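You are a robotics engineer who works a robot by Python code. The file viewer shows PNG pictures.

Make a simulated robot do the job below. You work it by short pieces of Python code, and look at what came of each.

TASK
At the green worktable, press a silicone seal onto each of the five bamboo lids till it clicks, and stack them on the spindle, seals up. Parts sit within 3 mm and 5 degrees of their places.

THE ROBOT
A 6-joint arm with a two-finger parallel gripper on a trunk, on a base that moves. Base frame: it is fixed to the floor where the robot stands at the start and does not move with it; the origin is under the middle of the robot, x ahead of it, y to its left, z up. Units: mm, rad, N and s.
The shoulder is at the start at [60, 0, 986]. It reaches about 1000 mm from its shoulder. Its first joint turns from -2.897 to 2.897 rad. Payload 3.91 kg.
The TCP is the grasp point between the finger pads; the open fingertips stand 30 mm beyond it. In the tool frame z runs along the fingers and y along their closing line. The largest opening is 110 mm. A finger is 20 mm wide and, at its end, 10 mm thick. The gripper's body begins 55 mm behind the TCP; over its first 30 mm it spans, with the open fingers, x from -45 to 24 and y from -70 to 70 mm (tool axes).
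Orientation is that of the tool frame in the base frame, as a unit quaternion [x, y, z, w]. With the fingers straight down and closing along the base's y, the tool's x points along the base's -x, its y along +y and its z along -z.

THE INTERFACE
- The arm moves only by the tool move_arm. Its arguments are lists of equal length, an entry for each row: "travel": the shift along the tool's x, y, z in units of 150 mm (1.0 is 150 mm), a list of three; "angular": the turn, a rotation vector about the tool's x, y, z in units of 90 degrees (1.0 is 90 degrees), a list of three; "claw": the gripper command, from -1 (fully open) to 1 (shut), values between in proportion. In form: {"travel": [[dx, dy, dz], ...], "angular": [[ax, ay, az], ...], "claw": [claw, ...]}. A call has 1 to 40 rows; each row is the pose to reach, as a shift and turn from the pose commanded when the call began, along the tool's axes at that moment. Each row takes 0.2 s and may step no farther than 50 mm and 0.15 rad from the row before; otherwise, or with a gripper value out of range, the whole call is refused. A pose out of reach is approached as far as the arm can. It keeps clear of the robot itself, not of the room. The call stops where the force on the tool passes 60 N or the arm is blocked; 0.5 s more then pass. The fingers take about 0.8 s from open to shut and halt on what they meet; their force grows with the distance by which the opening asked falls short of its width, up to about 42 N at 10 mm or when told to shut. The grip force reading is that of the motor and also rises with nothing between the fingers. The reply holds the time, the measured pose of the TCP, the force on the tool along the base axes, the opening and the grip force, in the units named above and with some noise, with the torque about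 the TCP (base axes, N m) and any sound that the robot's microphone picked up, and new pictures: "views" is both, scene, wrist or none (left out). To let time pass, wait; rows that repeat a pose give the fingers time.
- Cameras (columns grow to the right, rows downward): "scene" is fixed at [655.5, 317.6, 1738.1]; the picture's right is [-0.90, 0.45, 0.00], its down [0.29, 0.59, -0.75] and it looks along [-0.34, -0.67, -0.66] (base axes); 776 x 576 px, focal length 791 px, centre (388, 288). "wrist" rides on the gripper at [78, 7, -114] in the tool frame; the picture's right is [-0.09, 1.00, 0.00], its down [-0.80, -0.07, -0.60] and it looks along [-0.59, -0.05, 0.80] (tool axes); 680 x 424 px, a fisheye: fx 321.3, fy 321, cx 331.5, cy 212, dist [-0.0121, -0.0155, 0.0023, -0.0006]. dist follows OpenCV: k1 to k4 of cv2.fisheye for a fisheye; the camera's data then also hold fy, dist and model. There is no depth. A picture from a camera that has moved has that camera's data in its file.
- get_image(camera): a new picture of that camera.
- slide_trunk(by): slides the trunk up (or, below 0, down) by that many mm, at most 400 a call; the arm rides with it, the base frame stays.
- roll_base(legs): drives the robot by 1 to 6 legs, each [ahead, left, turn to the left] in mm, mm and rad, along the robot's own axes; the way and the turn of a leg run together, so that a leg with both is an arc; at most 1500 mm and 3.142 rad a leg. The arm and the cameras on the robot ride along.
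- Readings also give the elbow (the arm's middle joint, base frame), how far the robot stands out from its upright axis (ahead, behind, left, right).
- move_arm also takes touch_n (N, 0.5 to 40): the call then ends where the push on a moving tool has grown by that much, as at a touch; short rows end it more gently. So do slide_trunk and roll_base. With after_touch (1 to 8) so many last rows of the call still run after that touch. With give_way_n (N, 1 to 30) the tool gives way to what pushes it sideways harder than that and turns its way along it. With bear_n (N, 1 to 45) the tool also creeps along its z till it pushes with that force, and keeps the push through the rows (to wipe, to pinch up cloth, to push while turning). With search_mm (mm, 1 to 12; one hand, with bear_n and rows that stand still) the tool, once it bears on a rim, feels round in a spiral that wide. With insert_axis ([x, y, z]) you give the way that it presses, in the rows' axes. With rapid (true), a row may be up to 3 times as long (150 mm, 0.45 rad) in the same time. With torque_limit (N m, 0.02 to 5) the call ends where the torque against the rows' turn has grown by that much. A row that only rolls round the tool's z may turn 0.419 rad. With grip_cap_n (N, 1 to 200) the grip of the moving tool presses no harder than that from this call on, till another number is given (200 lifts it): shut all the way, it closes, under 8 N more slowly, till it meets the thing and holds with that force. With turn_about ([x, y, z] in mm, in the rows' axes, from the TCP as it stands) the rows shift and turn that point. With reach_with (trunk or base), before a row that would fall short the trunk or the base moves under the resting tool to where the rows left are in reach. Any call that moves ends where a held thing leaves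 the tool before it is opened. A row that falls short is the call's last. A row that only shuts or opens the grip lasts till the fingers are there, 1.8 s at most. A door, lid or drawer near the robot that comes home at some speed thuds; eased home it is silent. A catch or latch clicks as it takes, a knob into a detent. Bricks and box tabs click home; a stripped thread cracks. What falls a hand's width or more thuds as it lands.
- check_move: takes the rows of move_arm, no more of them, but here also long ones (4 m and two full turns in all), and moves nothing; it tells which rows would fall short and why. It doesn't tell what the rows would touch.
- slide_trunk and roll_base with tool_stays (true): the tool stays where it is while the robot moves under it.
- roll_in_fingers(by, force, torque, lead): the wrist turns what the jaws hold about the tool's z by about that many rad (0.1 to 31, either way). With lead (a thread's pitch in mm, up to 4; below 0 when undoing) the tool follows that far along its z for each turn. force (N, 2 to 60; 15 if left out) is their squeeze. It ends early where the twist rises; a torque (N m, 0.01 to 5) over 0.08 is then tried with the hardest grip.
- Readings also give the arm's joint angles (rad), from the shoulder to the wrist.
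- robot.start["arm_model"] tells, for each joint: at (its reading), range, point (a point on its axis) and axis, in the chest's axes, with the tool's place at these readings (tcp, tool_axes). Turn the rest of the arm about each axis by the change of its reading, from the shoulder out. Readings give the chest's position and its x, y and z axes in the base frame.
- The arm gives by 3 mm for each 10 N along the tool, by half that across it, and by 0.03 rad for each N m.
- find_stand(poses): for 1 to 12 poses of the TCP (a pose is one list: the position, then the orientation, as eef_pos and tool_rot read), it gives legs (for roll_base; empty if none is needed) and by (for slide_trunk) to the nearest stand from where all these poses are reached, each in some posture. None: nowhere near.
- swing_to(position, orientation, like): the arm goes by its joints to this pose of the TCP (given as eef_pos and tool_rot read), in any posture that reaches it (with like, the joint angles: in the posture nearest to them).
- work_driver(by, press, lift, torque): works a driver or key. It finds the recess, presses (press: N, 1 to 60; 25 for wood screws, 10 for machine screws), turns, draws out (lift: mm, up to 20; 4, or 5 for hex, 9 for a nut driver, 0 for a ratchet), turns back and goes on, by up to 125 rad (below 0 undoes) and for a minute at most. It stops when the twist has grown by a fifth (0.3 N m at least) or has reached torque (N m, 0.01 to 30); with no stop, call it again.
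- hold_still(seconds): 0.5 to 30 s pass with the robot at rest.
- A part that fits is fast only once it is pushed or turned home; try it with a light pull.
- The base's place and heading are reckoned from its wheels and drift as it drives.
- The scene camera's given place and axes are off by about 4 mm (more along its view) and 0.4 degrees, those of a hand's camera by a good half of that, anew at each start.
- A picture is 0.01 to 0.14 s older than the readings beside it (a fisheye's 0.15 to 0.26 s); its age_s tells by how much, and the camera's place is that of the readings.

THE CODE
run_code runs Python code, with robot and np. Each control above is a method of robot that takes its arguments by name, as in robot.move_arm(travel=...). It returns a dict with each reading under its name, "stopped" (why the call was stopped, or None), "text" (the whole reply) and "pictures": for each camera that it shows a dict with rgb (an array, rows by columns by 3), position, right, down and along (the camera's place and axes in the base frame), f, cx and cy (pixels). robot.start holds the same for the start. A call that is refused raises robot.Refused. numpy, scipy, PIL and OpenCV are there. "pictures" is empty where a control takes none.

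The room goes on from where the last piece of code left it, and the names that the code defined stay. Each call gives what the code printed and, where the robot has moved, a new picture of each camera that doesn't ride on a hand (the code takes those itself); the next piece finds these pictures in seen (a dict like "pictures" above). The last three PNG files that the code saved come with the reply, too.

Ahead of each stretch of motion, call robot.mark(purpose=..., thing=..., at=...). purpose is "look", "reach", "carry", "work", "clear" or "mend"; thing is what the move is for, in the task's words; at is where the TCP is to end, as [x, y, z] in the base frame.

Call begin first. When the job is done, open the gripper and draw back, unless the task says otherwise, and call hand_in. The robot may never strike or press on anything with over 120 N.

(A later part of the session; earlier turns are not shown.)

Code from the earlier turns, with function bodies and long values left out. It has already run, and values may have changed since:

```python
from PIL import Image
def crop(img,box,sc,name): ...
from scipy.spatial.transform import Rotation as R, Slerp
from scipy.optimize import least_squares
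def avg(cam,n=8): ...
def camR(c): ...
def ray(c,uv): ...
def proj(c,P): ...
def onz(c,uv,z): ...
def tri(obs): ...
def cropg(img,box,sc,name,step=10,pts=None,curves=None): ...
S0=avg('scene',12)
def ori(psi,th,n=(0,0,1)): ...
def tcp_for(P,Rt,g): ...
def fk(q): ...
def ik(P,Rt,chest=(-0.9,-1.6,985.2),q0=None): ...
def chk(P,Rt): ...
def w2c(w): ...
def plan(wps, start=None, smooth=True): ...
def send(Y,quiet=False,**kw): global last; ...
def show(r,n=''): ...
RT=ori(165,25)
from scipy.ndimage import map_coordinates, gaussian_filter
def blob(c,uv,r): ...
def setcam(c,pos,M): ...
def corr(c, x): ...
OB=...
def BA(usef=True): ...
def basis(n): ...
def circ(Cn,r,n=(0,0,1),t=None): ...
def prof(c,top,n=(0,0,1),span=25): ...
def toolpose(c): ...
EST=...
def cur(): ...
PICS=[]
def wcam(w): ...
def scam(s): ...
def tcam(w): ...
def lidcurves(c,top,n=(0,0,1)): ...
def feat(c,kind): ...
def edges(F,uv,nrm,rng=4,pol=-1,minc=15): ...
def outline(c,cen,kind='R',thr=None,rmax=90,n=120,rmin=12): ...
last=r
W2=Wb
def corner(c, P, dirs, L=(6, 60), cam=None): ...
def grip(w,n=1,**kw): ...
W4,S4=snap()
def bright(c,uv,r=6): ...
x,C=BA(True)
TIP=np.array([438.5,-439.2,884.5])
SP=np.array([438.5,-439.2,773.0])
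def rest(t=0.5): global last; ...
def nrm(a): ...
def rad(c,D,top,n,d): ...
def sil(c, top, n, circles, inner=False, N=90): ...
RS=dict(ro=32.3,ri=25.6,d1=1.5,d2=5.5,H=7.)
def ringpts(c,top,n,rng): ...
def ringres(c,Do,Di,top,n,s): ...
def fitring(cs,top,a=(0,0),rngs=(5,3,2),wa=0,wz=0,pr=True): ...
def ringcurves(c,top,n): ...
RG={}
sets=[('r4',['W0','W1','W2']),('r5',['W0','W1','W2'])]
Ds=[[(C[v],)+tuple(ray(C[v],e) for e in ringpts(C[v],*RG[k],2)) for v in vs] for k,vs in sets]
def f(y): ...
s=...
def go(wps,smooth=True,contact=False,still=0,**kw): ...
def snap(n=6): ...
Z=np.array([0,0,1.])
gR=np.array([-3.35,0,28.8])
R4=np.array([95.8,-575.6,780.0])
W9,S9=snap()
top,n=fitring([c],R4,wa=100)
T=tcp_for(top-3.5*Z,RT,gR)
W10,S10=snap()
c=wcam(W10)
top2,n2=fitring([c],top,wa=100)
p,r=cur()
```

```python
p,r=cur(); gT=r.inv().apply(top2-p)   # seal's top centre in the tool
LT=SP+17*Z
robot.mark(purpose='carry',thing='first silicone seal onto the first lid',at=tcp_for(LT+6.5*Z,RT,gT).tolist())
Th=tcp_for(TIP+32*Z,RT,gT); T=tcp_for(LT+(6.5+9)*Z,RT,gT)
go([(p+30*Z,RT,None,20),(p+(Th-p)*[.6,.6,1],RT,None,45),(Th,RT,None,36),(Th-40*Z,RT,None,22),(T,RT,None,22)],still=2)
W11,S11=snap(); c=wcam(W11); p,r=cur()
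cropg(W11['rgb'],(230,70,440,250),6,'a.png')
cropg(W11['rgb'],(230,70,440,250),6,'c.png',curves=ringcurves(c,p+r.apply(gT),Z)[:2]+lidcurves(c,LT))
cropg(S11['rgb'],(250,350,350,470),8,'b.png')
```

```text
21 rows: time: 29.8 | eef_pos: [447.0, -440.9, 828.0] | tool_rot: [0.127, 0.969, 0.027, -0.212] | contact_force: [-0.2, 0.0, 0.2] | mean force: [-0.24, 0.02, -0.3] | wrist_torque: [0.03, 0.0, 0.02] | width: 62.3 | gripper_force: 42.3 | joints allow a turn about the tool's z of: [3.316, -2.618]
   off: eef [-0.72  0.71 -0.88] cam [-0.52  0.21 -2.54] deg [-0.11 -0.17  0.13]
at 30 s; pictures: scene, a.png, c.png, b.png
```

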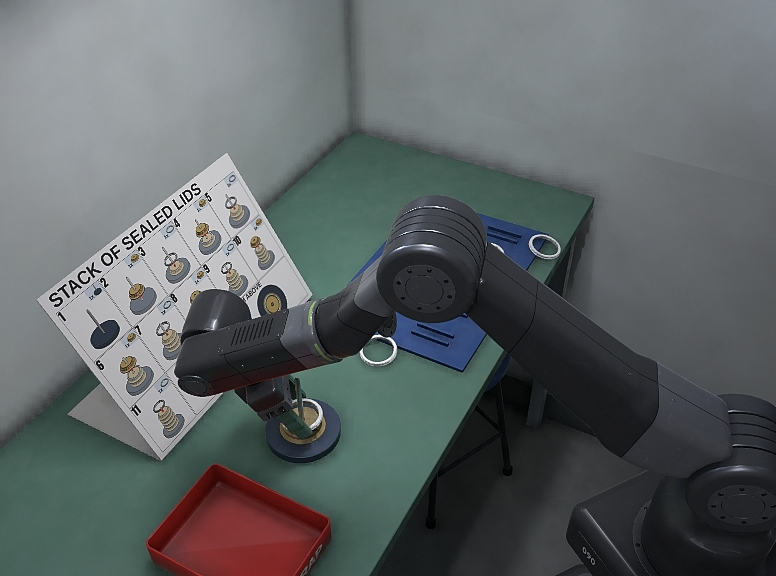

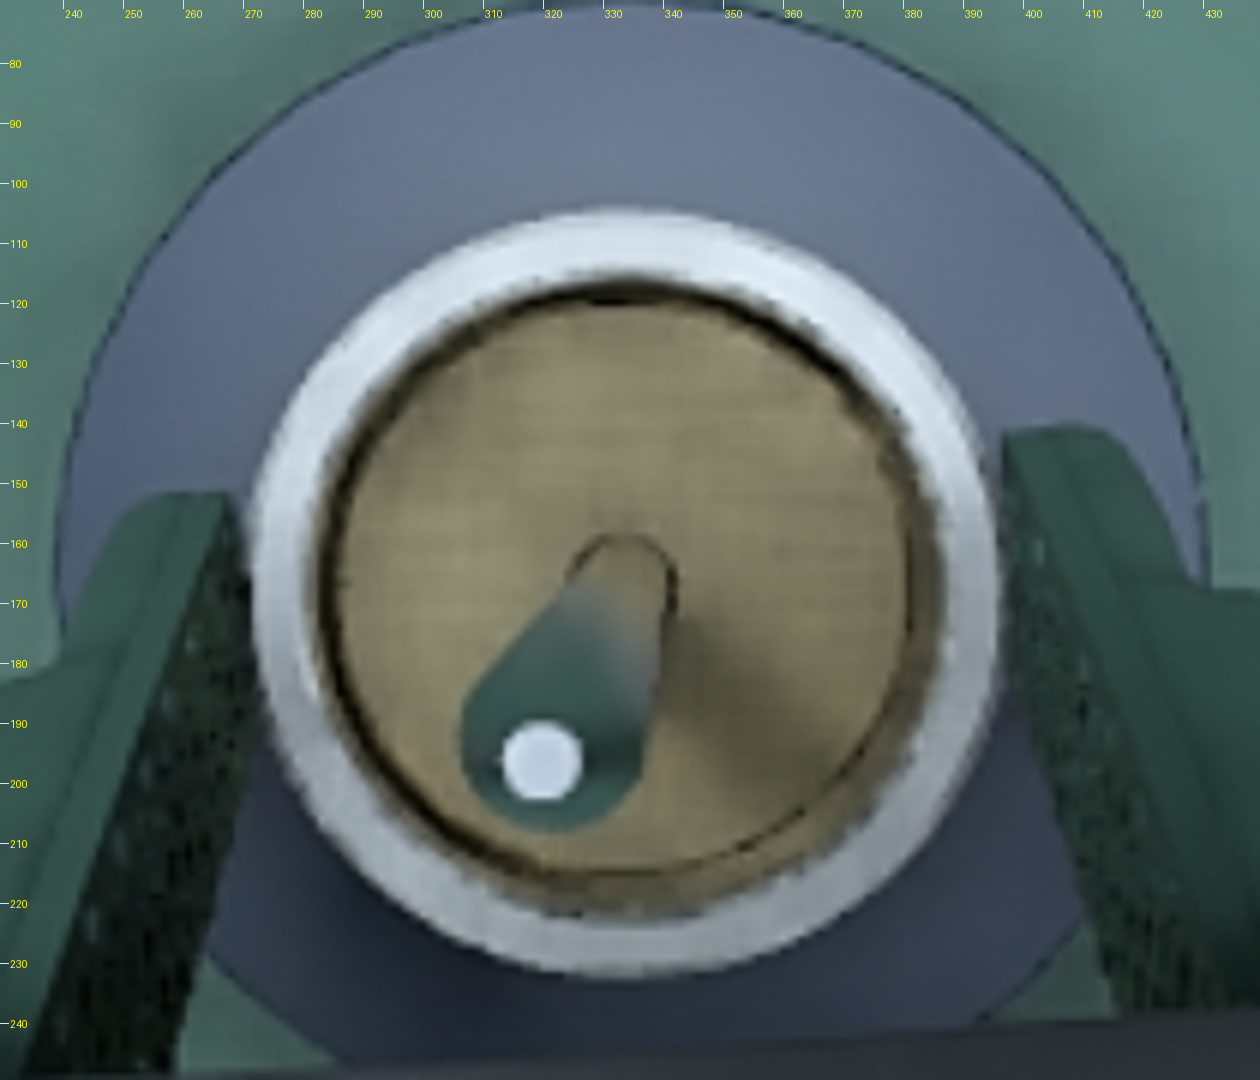

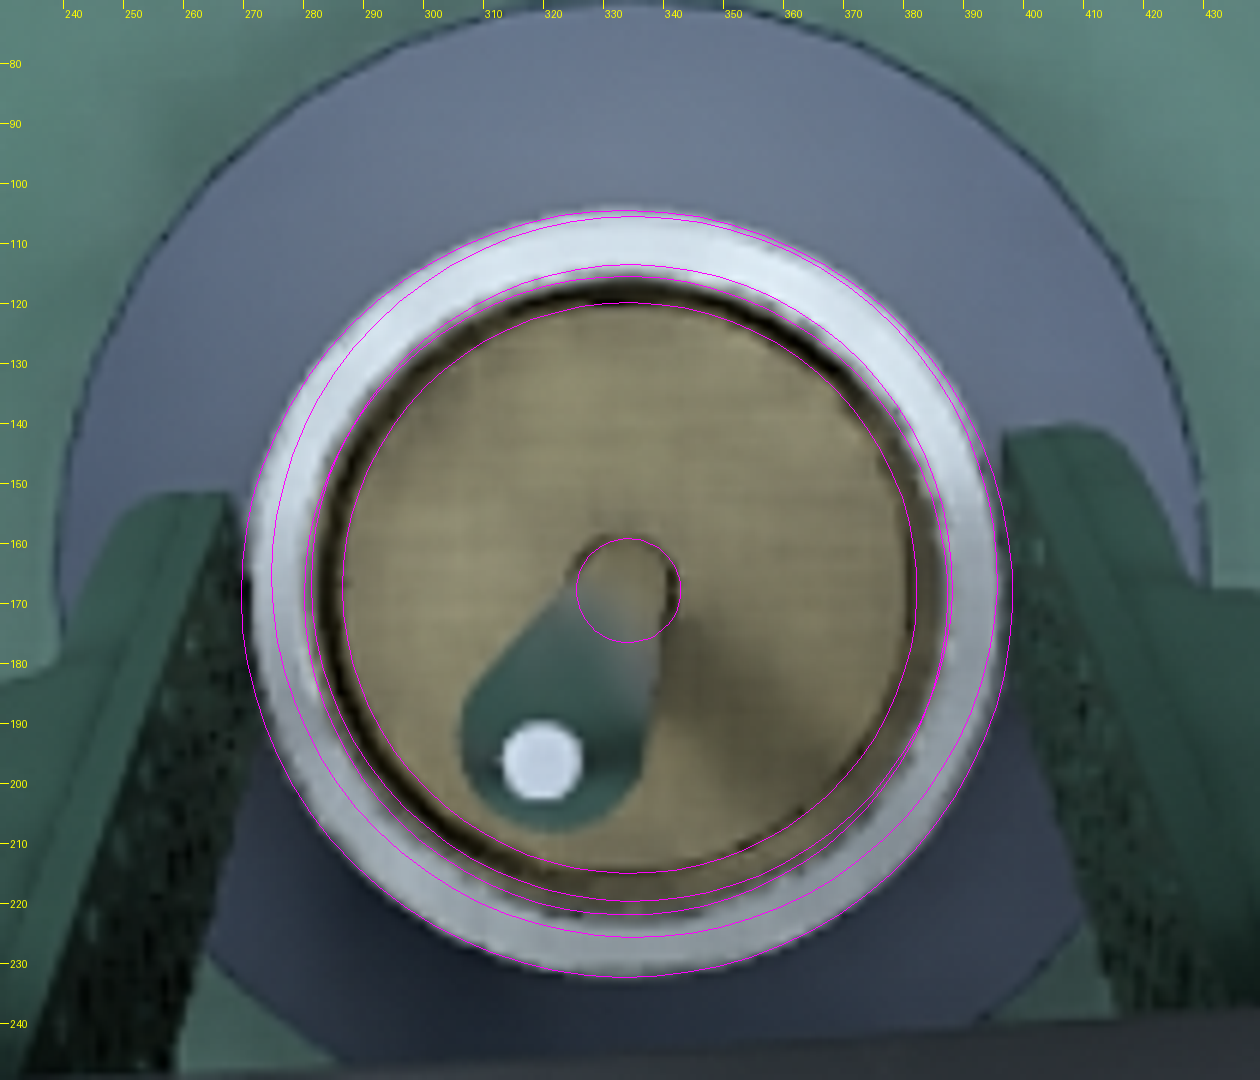

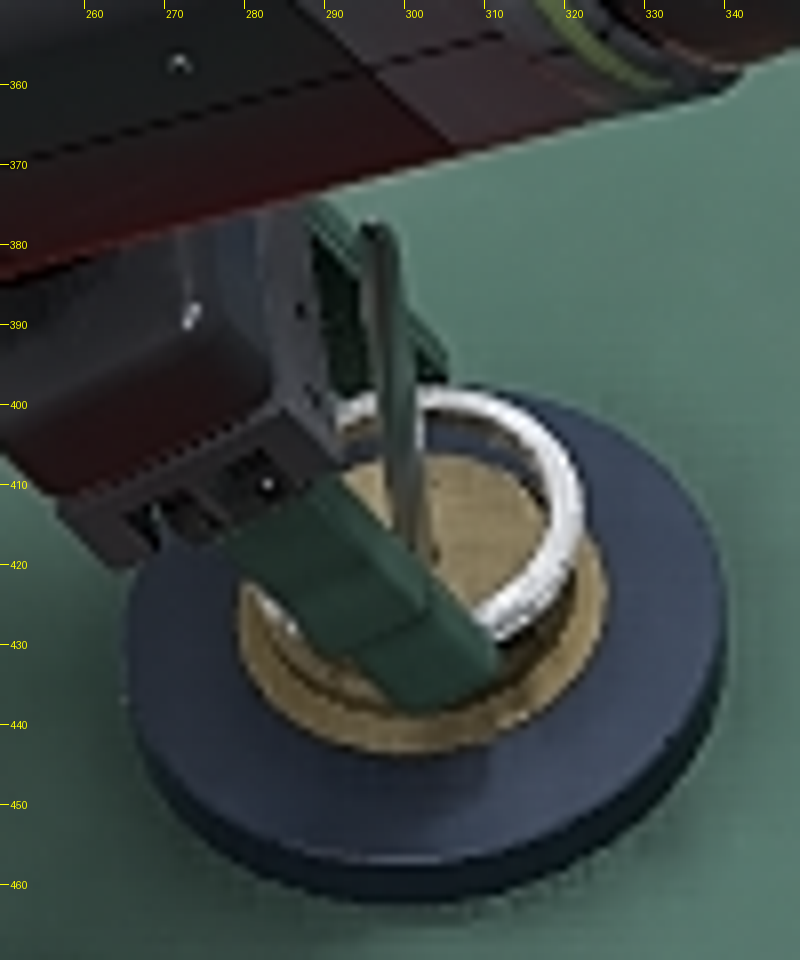

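```python
def fitcirc(c,top,r,n=Z,kind='R',pol=-1,rngs=(3,2),minc=6,fixz=False,pr=True):
    x=np.array(top,float); F=feat(c,kind)
    for rng in rngs:
        uv,nr=sil(c,x,n,[(r,0)],N=120); E,ok=edges(F,uv,nr,rng,pol,minc)
        if c.get('model')=='fisheye': ok&=~((E[:,1]>249-(E[:,0]-141)*.062)&(E[:,0]>115)&(E[:,0]<560))
        D=ray(c,E[ok])
        s=least_squares(lambda y:np.r_[rad(c,D,y,n,0)-r,np.repeat((y[2]-top[2])*(5 if fixz else 0),30)],x,loss='cauchy',f_scale=.2); x=s.x
    if pr: print('circle',x,'n',ok.sum(),'med %.2f'%np.median(abs(s.fun[:-30])))
    return x
b=fitcirc(c,LT,25.4); rt,rn=fitring([c],p+r.apply(gT),wa=100,rngs=(2,2)); print(p+r.apply(gT))
gT=r.inv().apply(rt-p)
HD=np.array([np.cos(np.radians(165)),np.sin(np.radians(165)),0])
T=tcp_for(b,r,gT)
robot.mark(purpose='work',thing='press first silicone seal onto its lid',at=T.tolist())
rr=go([(T+9*Z,r,None,4),(T-3*Z,r,None,2.5)],touch_n=8,smooth=False,contact=True)
W12,S12=snap(); c=wcam(W12); p,r=cur(); print('ring top',p+r.apply(gT))
cropg(W12['rgb'],(230,70,440,250),6,'a.png')
cropg(S12['rgb'],(250,350,350,470),8,'b.png')
```

```text
circle [ 438.34 -439.99  788.64] n 104 med 0.17
ring [ 438.32 -439.07  804.57] tilt 0.0 az -41 med 0.25 135
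[ 438.22 -439.    804.63]
7 rows: time: 31.8 | eef_pos: [448.3, -441.8, 815.6] | tool_rot: [0.127, 0.968, 0.024, -0.216] | contact_force: [0.1, -0.2, 0.2] | wrist_torque: [-0.01, 0.03, -0.01] | width: 62.3 | gripper_force: 42.0 | joints allow a turn about the tool's z of: [3.316, -2.618] | heard: snap | stopped in row 7: the force on the tool changed by as much as was asked; the commanded pose now lies on the row's line, as far along as the tool got
   off: eef [0.87 0.5  6.51] cam [0.66 0.42 5.21] deg [-0.29  0.3   0.13]
ring top [ 438.98 -439.67  791.53]
at 32 s; pictures: scene, a.png, b.png
```

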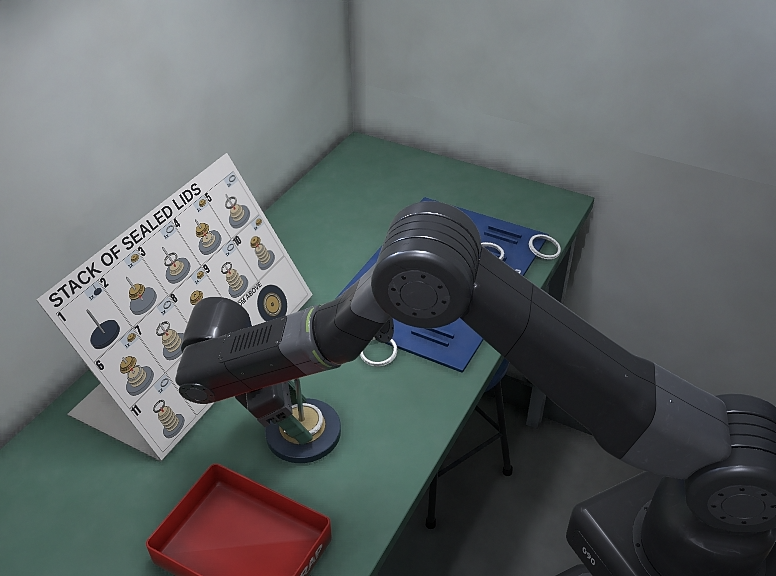

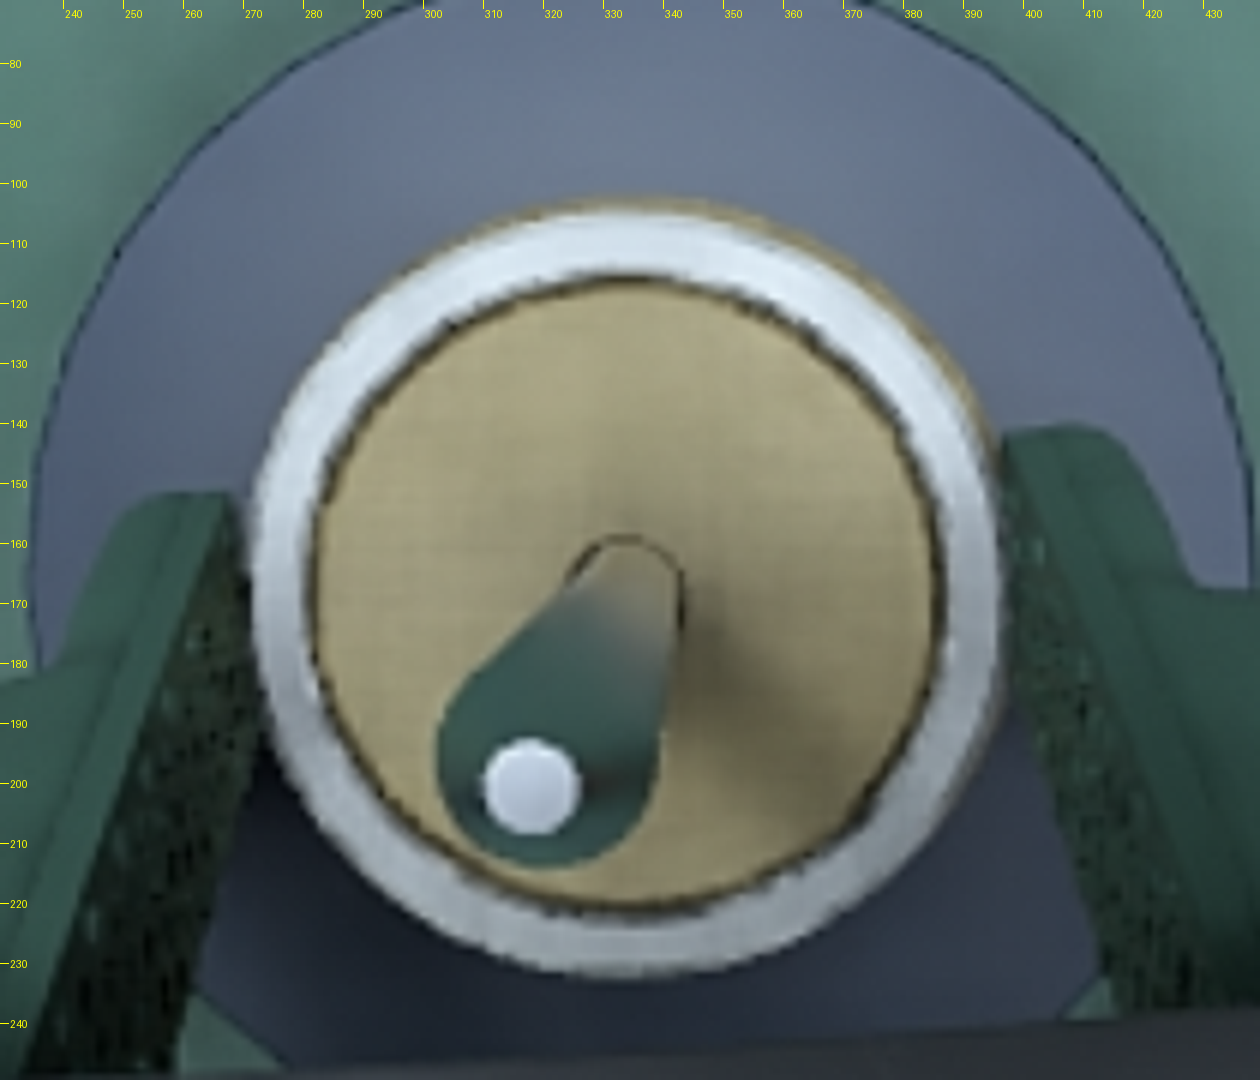

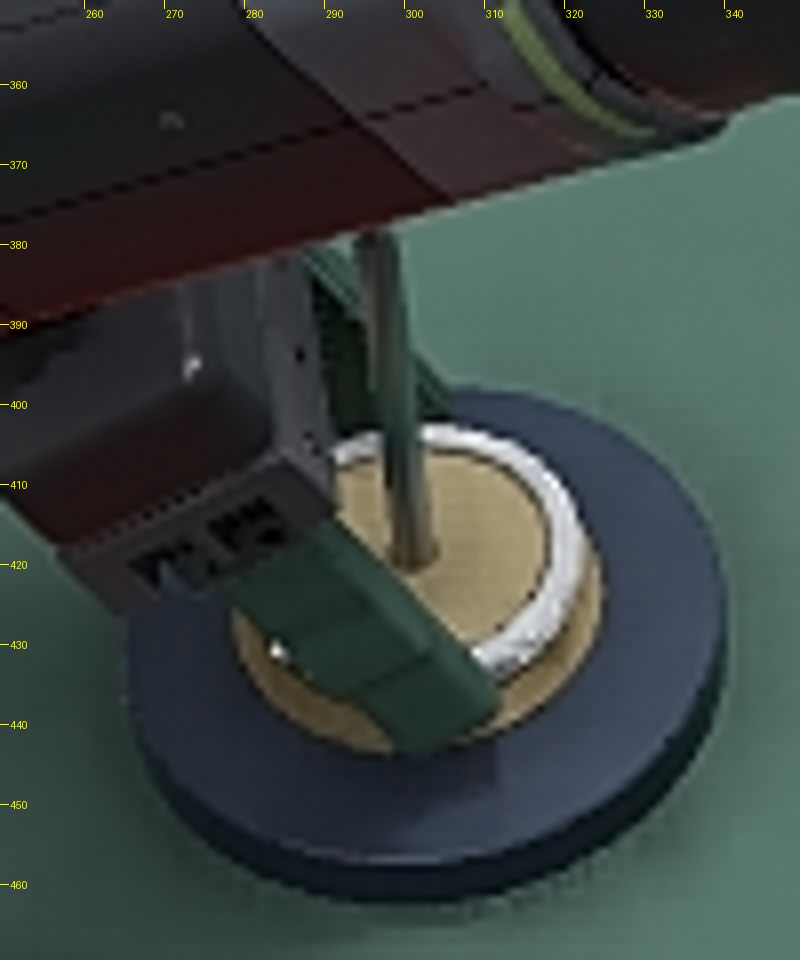

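```python
def rel(W):
    c=wcam(W); p,r=W['est']; t=p+r.apply(gT)
    b=fitcirc(c,t-Z,25.4,rngs=(2.5,2),pr=False); rt,_=fitring([c],t,wa=100,rngs=(2,2),pr=False)
    print('boss',b,'ring',rt,'ring-boss',rt-b); return b,rt
rel(W12)
p0,r=cur()
go([(p0+5*Z,r,None,3)],smooth=False,still=2,contact=True)
W13,S13=snap(); rel(W13)
def pair(a,b,box,sc,name):
    i1=cropg(a['rgb'],box,sc,None); i2=cropg(b['rgb'],box,sc,None); o=Image.new('RGB',(i1.width*2,i1.height)); o.paste(i1,(0,0)); o.paste(i2,(i1.width,0)); o.save(name)
pair(S12,S13,(265,380,340,465),8,'a.png'); pair(W12,W13,(250,85,420,250),4,'b.png')
```

```text
boss [ 438.96 -439.82  789.06] ring [ 438.83 -439.62  791.99] ring-boss [-0.13  0.2   2.94]
4 rows: time: 32.7 | eef_pos: [448.0, -442.7, 820.2] | tool_rot: [0.127, 0.968, 0.03, -0.215] | contact_force: [0.0, 0.8, 0.0] | mean force: [-0.07, 0.13, -0.44] | wrist_torque: [0.01, 0.04, 0.01] | width: 62.3 | gripper_force: 41.8 | joints allow a turn about the tool's z of: [3.316, -2.618]
   off: eef [-0.19 -0.86  0.25] cam [-1.31  0.59 -0.09] deg [ 0.59 -0.21 -0.14]
boss [ 438.97 -439.83  794.1 ] ring [ 438.82 -439.6   797.11] ring-boss [-0.16  0.23  3.  ]
at 33 s; pictures: scene, a.png, b.png
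```

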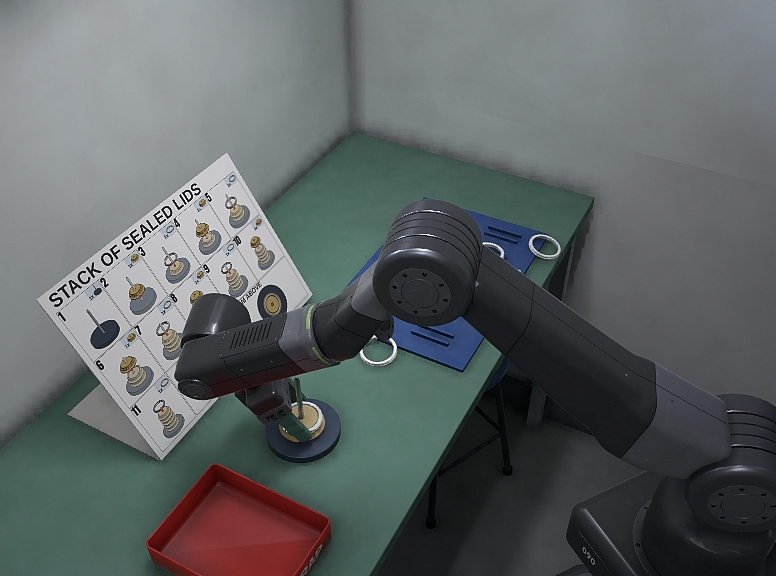

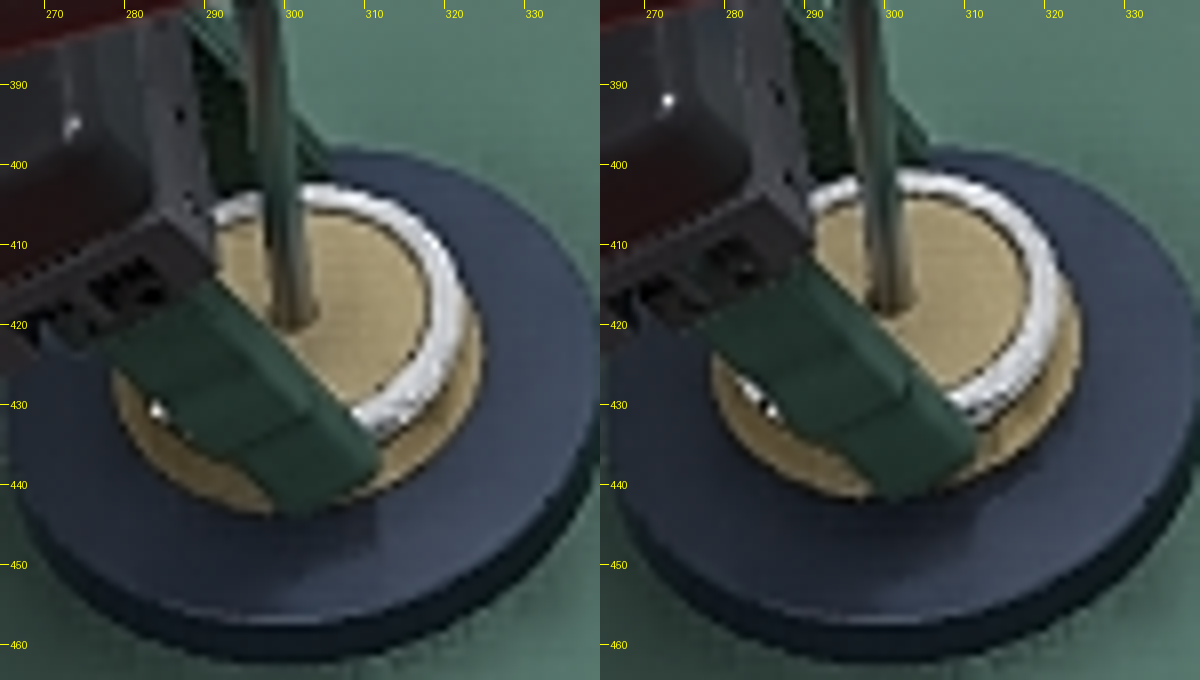

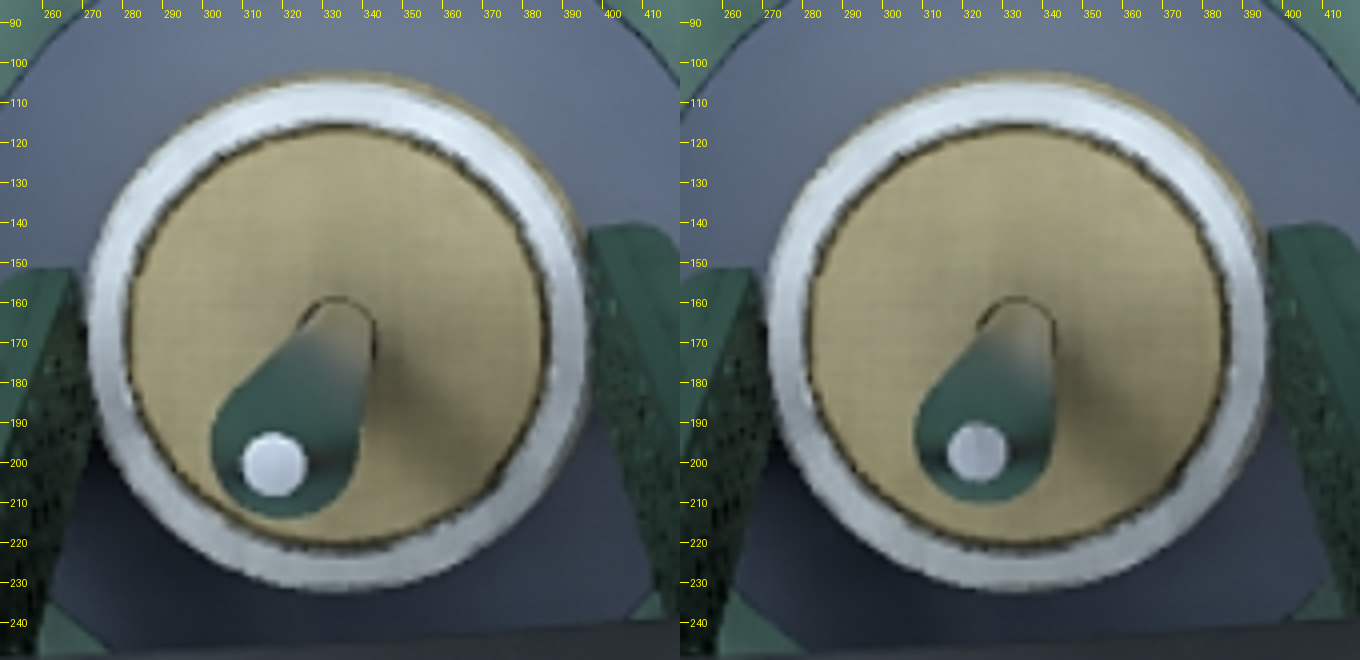

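```python
LC=[(25.3,0.3),(29.5,6.2),(35,14)]
def fitlid(cs,top,a=(0,0),holes=None,rngs=(5,3,2),wa=0,wz=0,pr=True,minc=25):
    x=np.r_[top,a].astype(float); x0=x.copy(); holes=holes or [None]*len(cs)
    for rng in rngs:
        Ds=[]
        for c in cs:
            uv,nr=sil(c,x[:3],nrm(x[3:]),LC); E,ok=edges(feat(c,'R'),uv,nr,rng,-1,minc)
            Eo=E+3*nr; ok&=map_coordinates(feat(c,'RB'),[Eo[:,1],Eo[:,0]],order=1,mode='nearest')<-8
            if c.get('model')=='fisheye': ok&=~((E[:,1]>251-(E[:,0]-141)*.062)&(E[:,0]>115)&(E[:,0]<560))
            Ds.append(ray(c,E[ok]))
        def f(x):
            n=nrm(x[3:]); o=[np.min([rad(c,D,x[:3],n,d)-r for r,d in LC],0)*c['f']/np.linalg.norm(x[:3]-c['position']) for c,D in zip(cs,Ds)]
            f.n=sum(map(len,o))
            o+=[np.repeat(proj(c,x[:3])[0]-h,15) for c,h in zip(cs,holes) if h is not None]
            return np.concatenate(o+[np.repeat(wa*(x[3:]-x0[3:]),50),np.repeat(wz*(x[2]-x0[2]),50)])
        s=least_squares(f,x,loss='soft_l1' if rng>3 else 'cauchy',f_scale=.4,x_scale=[1,1,1,.02,.02]); x=s.x
    n=nrm(x[3:])
    if pr: print('lid',x[:3],'tilt %.1f az %.0f'%(np.degrees(np.arccos(n[2])),np.degrees(np.arctan2(n[1],n[0]))),'med %.2f'%np.median(abs(s.fun[:f.n])),f.n)
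    return x[:3],n
vs=['S','W0','W1','W2']
LTt,LTn=fitlid([C[v] for v in vs],(94,-714.35,795.8),(-.27,.37),[OB['Lt'][v] for v in vs],rngs=(6,4,3,2))
for v in vs: fitlid([C[v]],LTt,LTn[:2]/LTn[2],[OB['Lt'][v]],rngs=(3,2))
L1t,L1n=fitlid([C[v] for v in vs],(10.1,-782.4,782.7),(0,0),[OB['L1'][v] for v in vs],rngs=(3,2))
LUt,LUn=fitlid([C[v] for v in ['S','W1','W2']],onz(C['S'],(398.5,252),782.6)[0],rngs=(5,3,2),wa=100,wz=1)
cropg(W2['rgb'],(55,0,245,175),6,'a.png',curves=lidcurves(C['W2'],LTt,LTn)+lidcurves(C['W2'],LUt))
cropg(S0['rgb'],(370,210,460,280),10,'b.png',curves=lidcurves(C['S'],LTt,LTn)+lidcurves(C['S'],LUt))
```

```text
lid [  94.03 -714.31  795.86] tilt 28.4 az 130 med 0.20 249
lid [  98.93 -705.14  803.97] tilt 28.8 az 130 med 0.12 65
lid [  92.34 -711.87  799.57] tilt 35.4 az 133 med 0.30 47
lid [  93.82 -714.49  795.41] tilt 28.1 az 131 med 0.17 67
lid [  93.9  -714.45  795.59] tilt 28.3 az 130 med 0.16 75
lid [  10.17 -782.29  782.91] tilt 0.4 az 83 med 0.16 362
lid [ 117.19 -741.3   782.6 ] tilt 0.0 az -3 med 0.30 162
at 33 s; pictures: a.png, b.png
```

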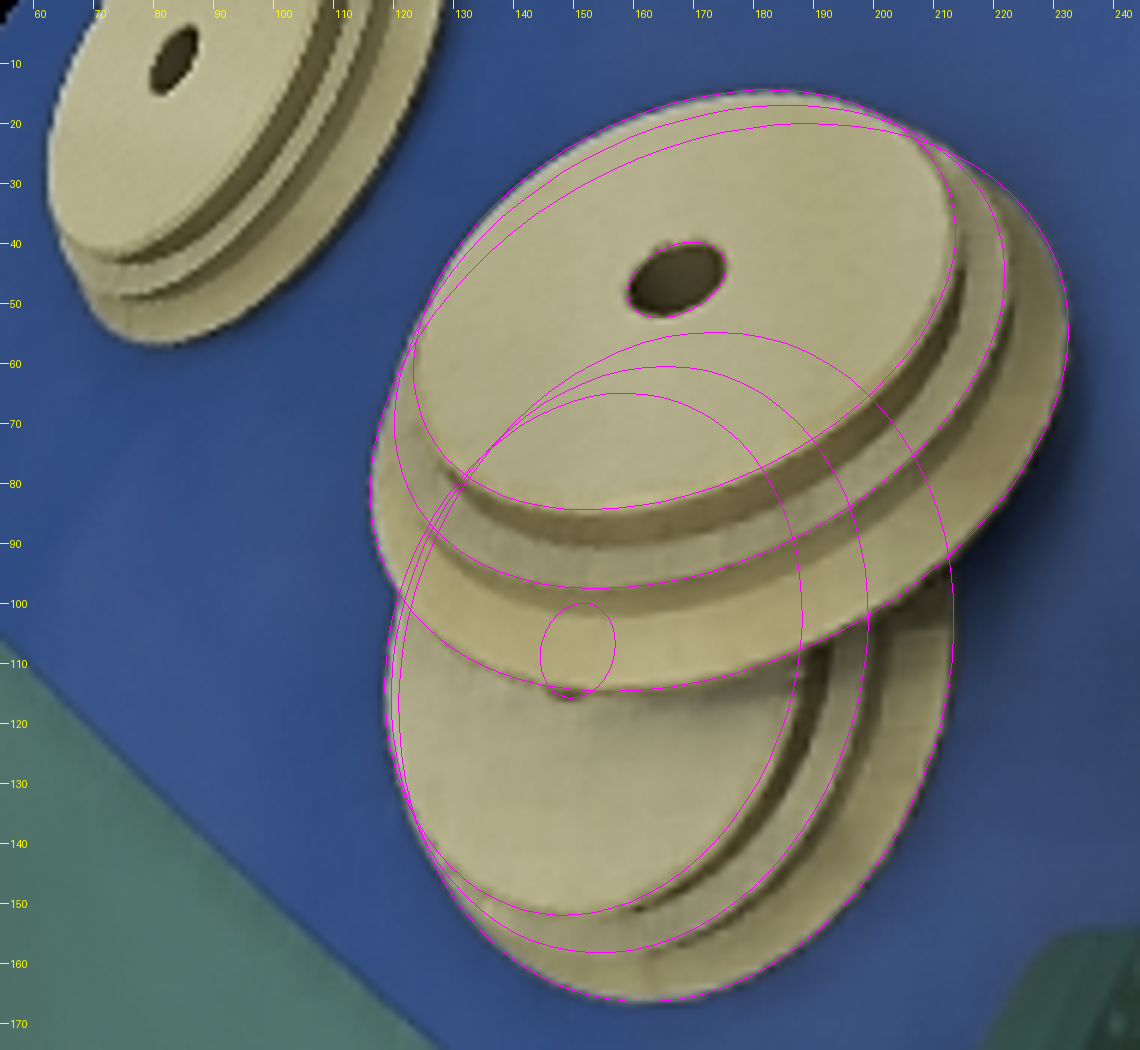

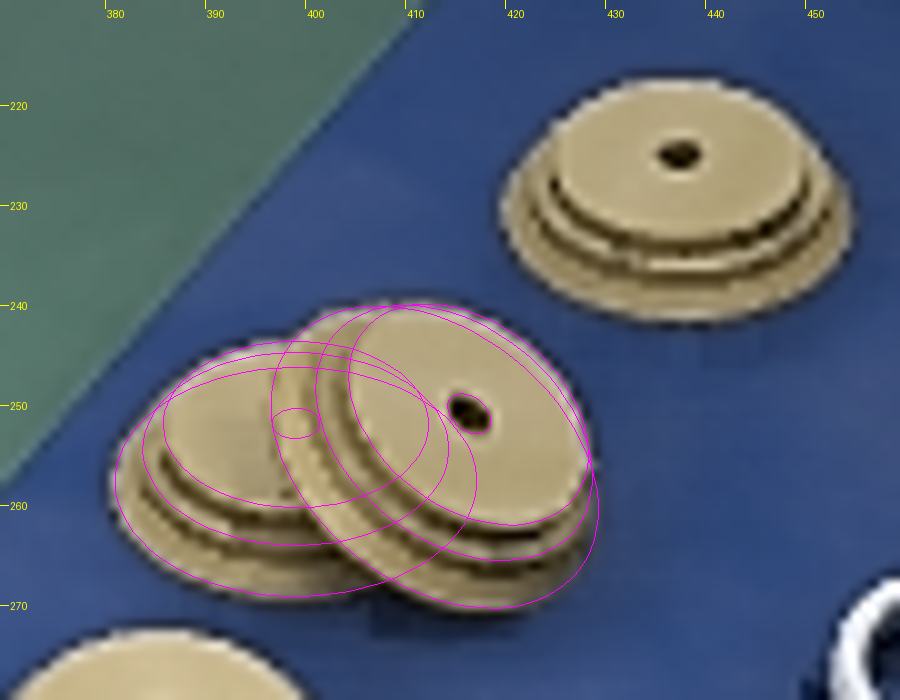

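```python
p,r=cur()
go([(p-5*Z,r,None,3)],smooth=False,contact=True)
p,r=cur()
robot.mark(purpose='clear',thing='first sealed lid',at=(p+116*Z).tolist())
grip(84)
gL=np.array([-4.5,0,30.2])
R2=ori(130,25,LTn); T=tcp_for(LTt-17*LTn,R2,gL)
robot.mark(purpose='reach',thing='leaning bamboo lid',at=T.tolist())
go([(p+120*Z,RT,None,35),(p+(T-p)*[.2,.2,0]+122*Z,RT,86,42),(T+65*Z,R2,86,45),(T+25*Z,R2,86,25)],still=2)
W14,S14=snap(); c=wcam(W14)
t,n=fitlid([c],LTt,LTn[:2]/LTn[2],[blob(W14,proj(c,LTt)[0],14)])
t,n=fitlid([c],LTt,LTn[:2]/LTn[2],[blob(W14,proj(c,LTt)[0],14)],wa=100)
cropg(W14['rgb'],(200,50,470,250),4,'a.png',curves=lidcurves(c,t,n))
pair(S9,S14,(265,380,340,465),8,'b.png')
```

```text
2 rows: time: 33.3 | eef_pos: [447.2, -440.8, 815.0] | tool_rot: [0.127, 0.968, 0.029, -0.215] | contact_force: [1.4, 1.2, 3.6] | wrist_torque: [-0.09, 0.03, 0.02] | width: 62.3 | gripper_force: 42.3 | joints allow a turn about the tool's z of: [3.316, -2.618]
   off: eef [-0.99  1.04  0.05] cam [0.37 0.61 0.71] deg [ 0.47 -0.17 -0.09]
1 rows: time: 34.5 | eef_pos: [447.1, -440.5, 814.1] | tool_rot: [0.126, 0.968, 0.028, -0.215] | contact_force: [1.0, -0.5, 0.7] | mean force: [0.51, 0.33, 1.46] | wrist_torque: [0.0, 0.01, -0.01] | width: 84.2 | gripper_force: 0.0 | joints allow a turn about the tool's z of: [3.316, -2.618]
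20 rows: time: 39.4 | eef_pos: [94.6, -714.0, 830.6] | tool_rot: [0.422, 0.906, -0.007, 0.029] | contact_force: [-0.5, -0.7, 0.7] | mean force: [-0.01, 0.31, -0.15] | wrist_torque: [0.0, -0.01, 0.02] | width: 84.2 | gripper_force: 0.1 | joints allow a turn about the tool's z of: [3.491, -2.443]
   off: eef [-0.59  1.72 -5.18] cam [-0.49 -0.02 -4.6 ] deg [ 0.38 -0.44  0.06]
lid [  95.82 -716.23  798.03] tilt 29.0 az 131 med 0.13 23
lid [  96.01 -716.35  797.7 ] tilt 28.4 az 130 med 0.26 22
at 39 s; pictures: scene, a.png, b.png
```

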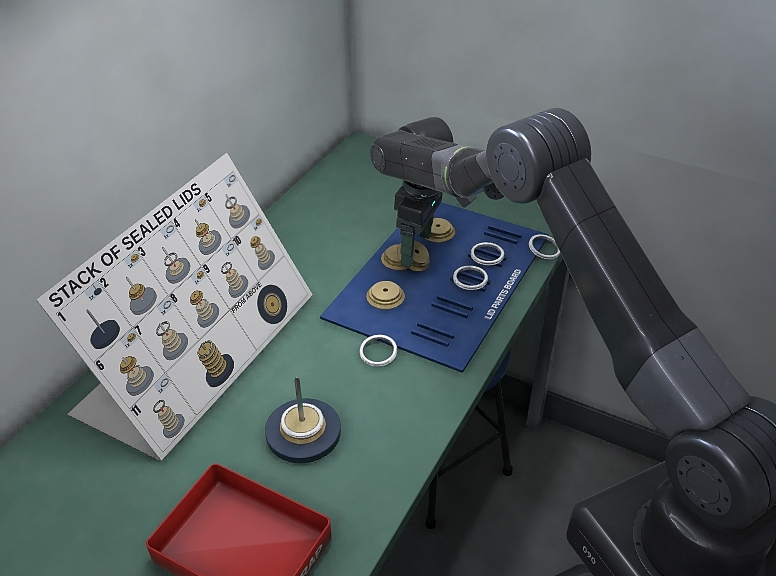

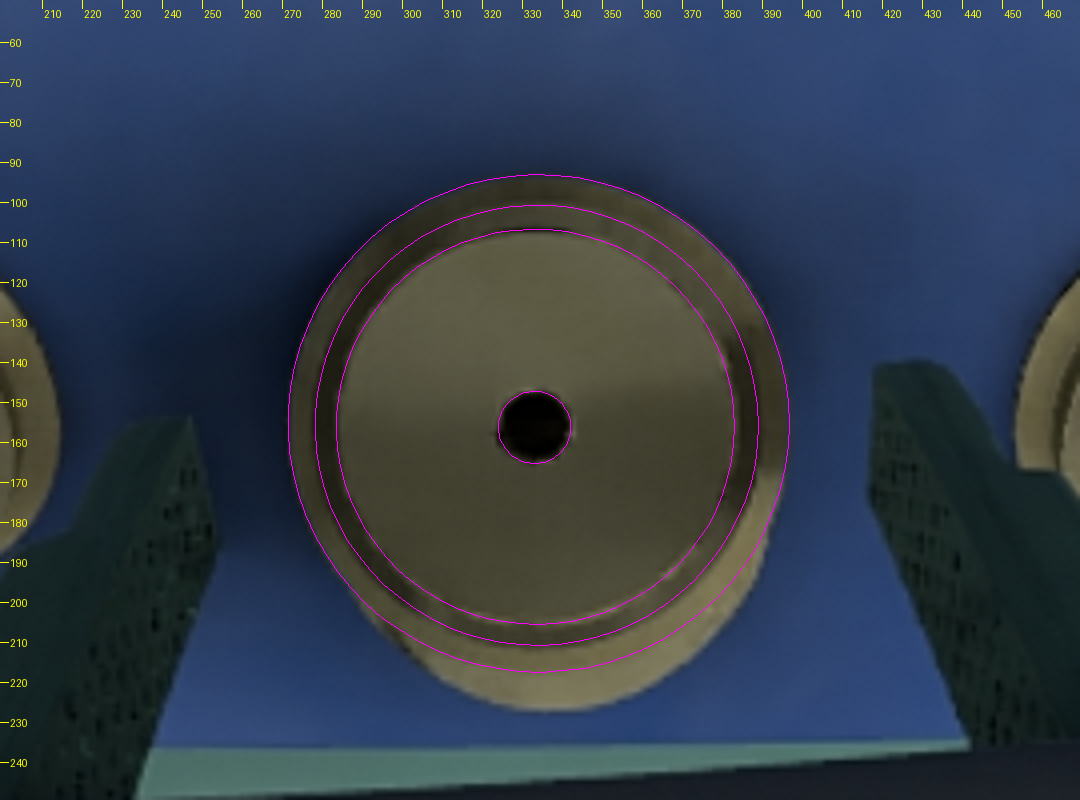

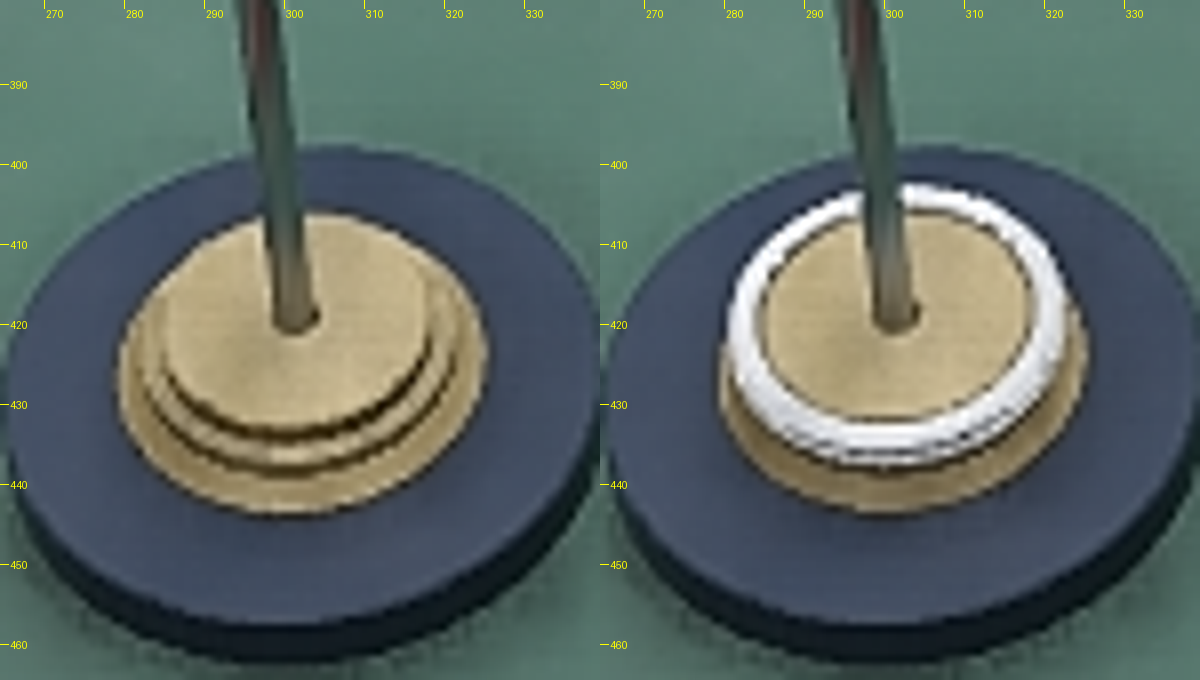

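```python
uv=proj(c,SP+17*Z)[0]; print(uv)
u,v=int(uv[0]),int(uv[1])
cropg(W14['rgb'],(u-45,v-50,u+45,v+50),11,'a.png',step=0)
cs=scam(S14)
for S_,nm in((S9,'bare'),(S14,'sealed')):
    c_=scam(S_)
    d=c_['position']-SP; t0=np.arctan2(d[1],d[0])
    for sg in (0,np.pi+.45,np.pi-.45):
        rs=np.arange(22,50 if sg==0 else 38,.5); o=[]
        for r_ in rs:
            q=proj(c_,circ(SP+17*Z,r_,Z,t0+sg+np.radians(np.linspace(-10,10,9)))); o.append([map_coordinates(S_['rgb'][...,k].astype(float),[q[:,1],q[:,0]],order=3).mean() for k in (0,2)])
        print(nm,round(sg,1),' '.join(f'{a:.1f}:{b[0]:.0f}/{b[1]:.0f}' for a,b in zip(rs,o)))
print(np.hypot(*d[:2])/d[2])
cropg(W4['rgb'],(0,150,170,370),6,'b.png',step=0)
cropg(W9['rgb'],(100,0,290,160),7,'c.png',step=10)
```

```text
[706.8  161.53]
bare 0 22.0:192/138 22.5:193/139 23.0:194/140 23.5:195/141 24.0:197/143 24.5:200/145 25.0:200/147 25.5:197/144 26.0:187/136 26.5:169/120 27.0:145/97 27.5:117/72 28.0:90/46 28.5:68/25 29.0:53/12 29.5:48/7 30.0:54/13 30.5:70/29 31.0:94/52 31.5:122/79 32.0:149/105 32.5:171/127 33.0:186/141 33.5:194/148 34.0:194/148 34.5:187/141 35.0:170/125 35.5:144/100 36.0:114/71 36.5:86/43 37.0:66/24 37.5:60/18 38.0:66/23 38.5:83/39 39.0:106/61 39.5:129/82 40.0:148/99 40.5:159/109 41.0:162/110 41.5:160/107 42.0:155/101 42.5:151/97 43.0:149/95 43.5:150/96 44.0:153/100 44.5:160/109 45.0:168/120 45.5:172/129 46.0:166/128 46.5:145/113 47.0:113/89 47.5:79/63 48.0:53/45 48.5:42/41 49.0:43/49 49.5:51/63
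bare 3.6 22.0:199/150 22.5:204/159 23.0:205/164 23.5:197/162 24.0:177/149 24.5:147/127 25.0:113/101 25.5:83/79 26.0:62/66 26.5:53/64 27.0:53/70 27.5:58/80 28.0:64/89 28.5:66/94 29.0:66/96 29.5:65/96 30.0:64/96 30.5:64/96 31.0:64/96 31.5:65/96 32.0:65/97 32.5:66/97 33.0:66/97 33.5:66/97 34.0:66/97 34.5:66/98 35.0:66/98 35.5:66/98 36.0:65/98 36.5:65/98 37.0:65/98 37.5:65/98
bare 2.7 22.0:186/139 22.5:191/148 23.0:194/155 23.5:189/156 24.0:174/147 24.5:148/128 25.0:116/104 25.5:86/82 26.0:64/68 26.5:52/63 27.0:50/67 27.5:54/75 28.0:58/84 28.5:61/90 29.0:62/93 29.5:62/93 30.0:61/93 30.5:60/92 31.0:59/92 31.5:59/92 32.0:60/92 32.5:60/93 33.0:60/93 33.5:60/94 34.0:60/94 34.5:60/94 35.0:60/93 35.5:60/93 36.0:60/93 36.5:60/93 37.0:60/94 37.5:60/94
sealed 0 22.0:194/141 22.5:202/150 23.0:208/158 23.5:206/158 24.0:191/146 24.5:164/123 25.0:136/100 25.5:120/90 26.0:127/103 26.5:155/137 27.0:194/182 27.5:229/222 28.0:247/244 28.5:249/250 29.0:241/245 29.5:234/239 30.0:233/239 30.5:233/240 31.0:227/234 31.5:206/213 32.0:171/178 32.5:133/140 33.0:108/114 33.5:106/111 34.0:128/131 34.5:157/159 35.0:176/175 35.5:170/165 36.0:140/131 36.5:99/86 37.0:63/46 37.5:46/25 38.0:48/23 38.5:65/36 39.0:87/55 39.5:106/72 40.0:119/82 40.5:124/85 41.0:123/83 41.5:121/80 42.0:118/76 42.5:117/75 43.0:117/74 43.5:118/76 44.0:120/80 44.5:125/86 45.0:129/93 45.5:128/96 46.0:120/93 46.5:102/81 47.0:80/65 47.5:59/51 48.0:46/45 48.5:43/48 49.0:46/57 49.5:52/67
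sealed 3.6 22.0:197/145 22.5:202/152 23.0:204/156 23.5:196/153 24.0:175/137 24.5:145/112 25.0:116/89 25.5:101/79 26.0:107/92 26.5:134/125 27.0:172/168 27.5:209/208 28.0:238/239 28.5:257/258 29.0:267/268 29.5:266/268 30.0:251/256 30.5:216/225 31.0:166/179 31.5:110/128 32.0:65/87 32.5:41/65 33.0:39/64 33.5:48/75 34.0:59/88 34.5:66/96 35.0:67/99 35.5:66/98 36.0:65/97 36.5:64/97 37.0:64/97 37.5:64/97
sealed 2.7 22.0:190/142 22.5:195/149 23.0:196/151 23.5:186/145 24.0:165/128 24.5:139/106 25.0:115/87 25.5:104/82 26.0:113/97 26.5:139/128 27.0:172/167 27.5:204/203 28.0:229/230 28.5:244/248 29.0:253/258 29.5:255/261 30.0:248/255 30.5:227/236 31.0:193/205 31.5:149/165 32.0:105/124 32.5:69/92 33.0:47/73 33.5:39/67 34.0:42/71 34.5:49/79 35.0:56/87 35.5:60/92 36.0:61/94 36.5:60/94 37.0:59/93 37.5:59/92
0.8148250409576411
at 39 s; pictures: a.png, b.png, c.png
```

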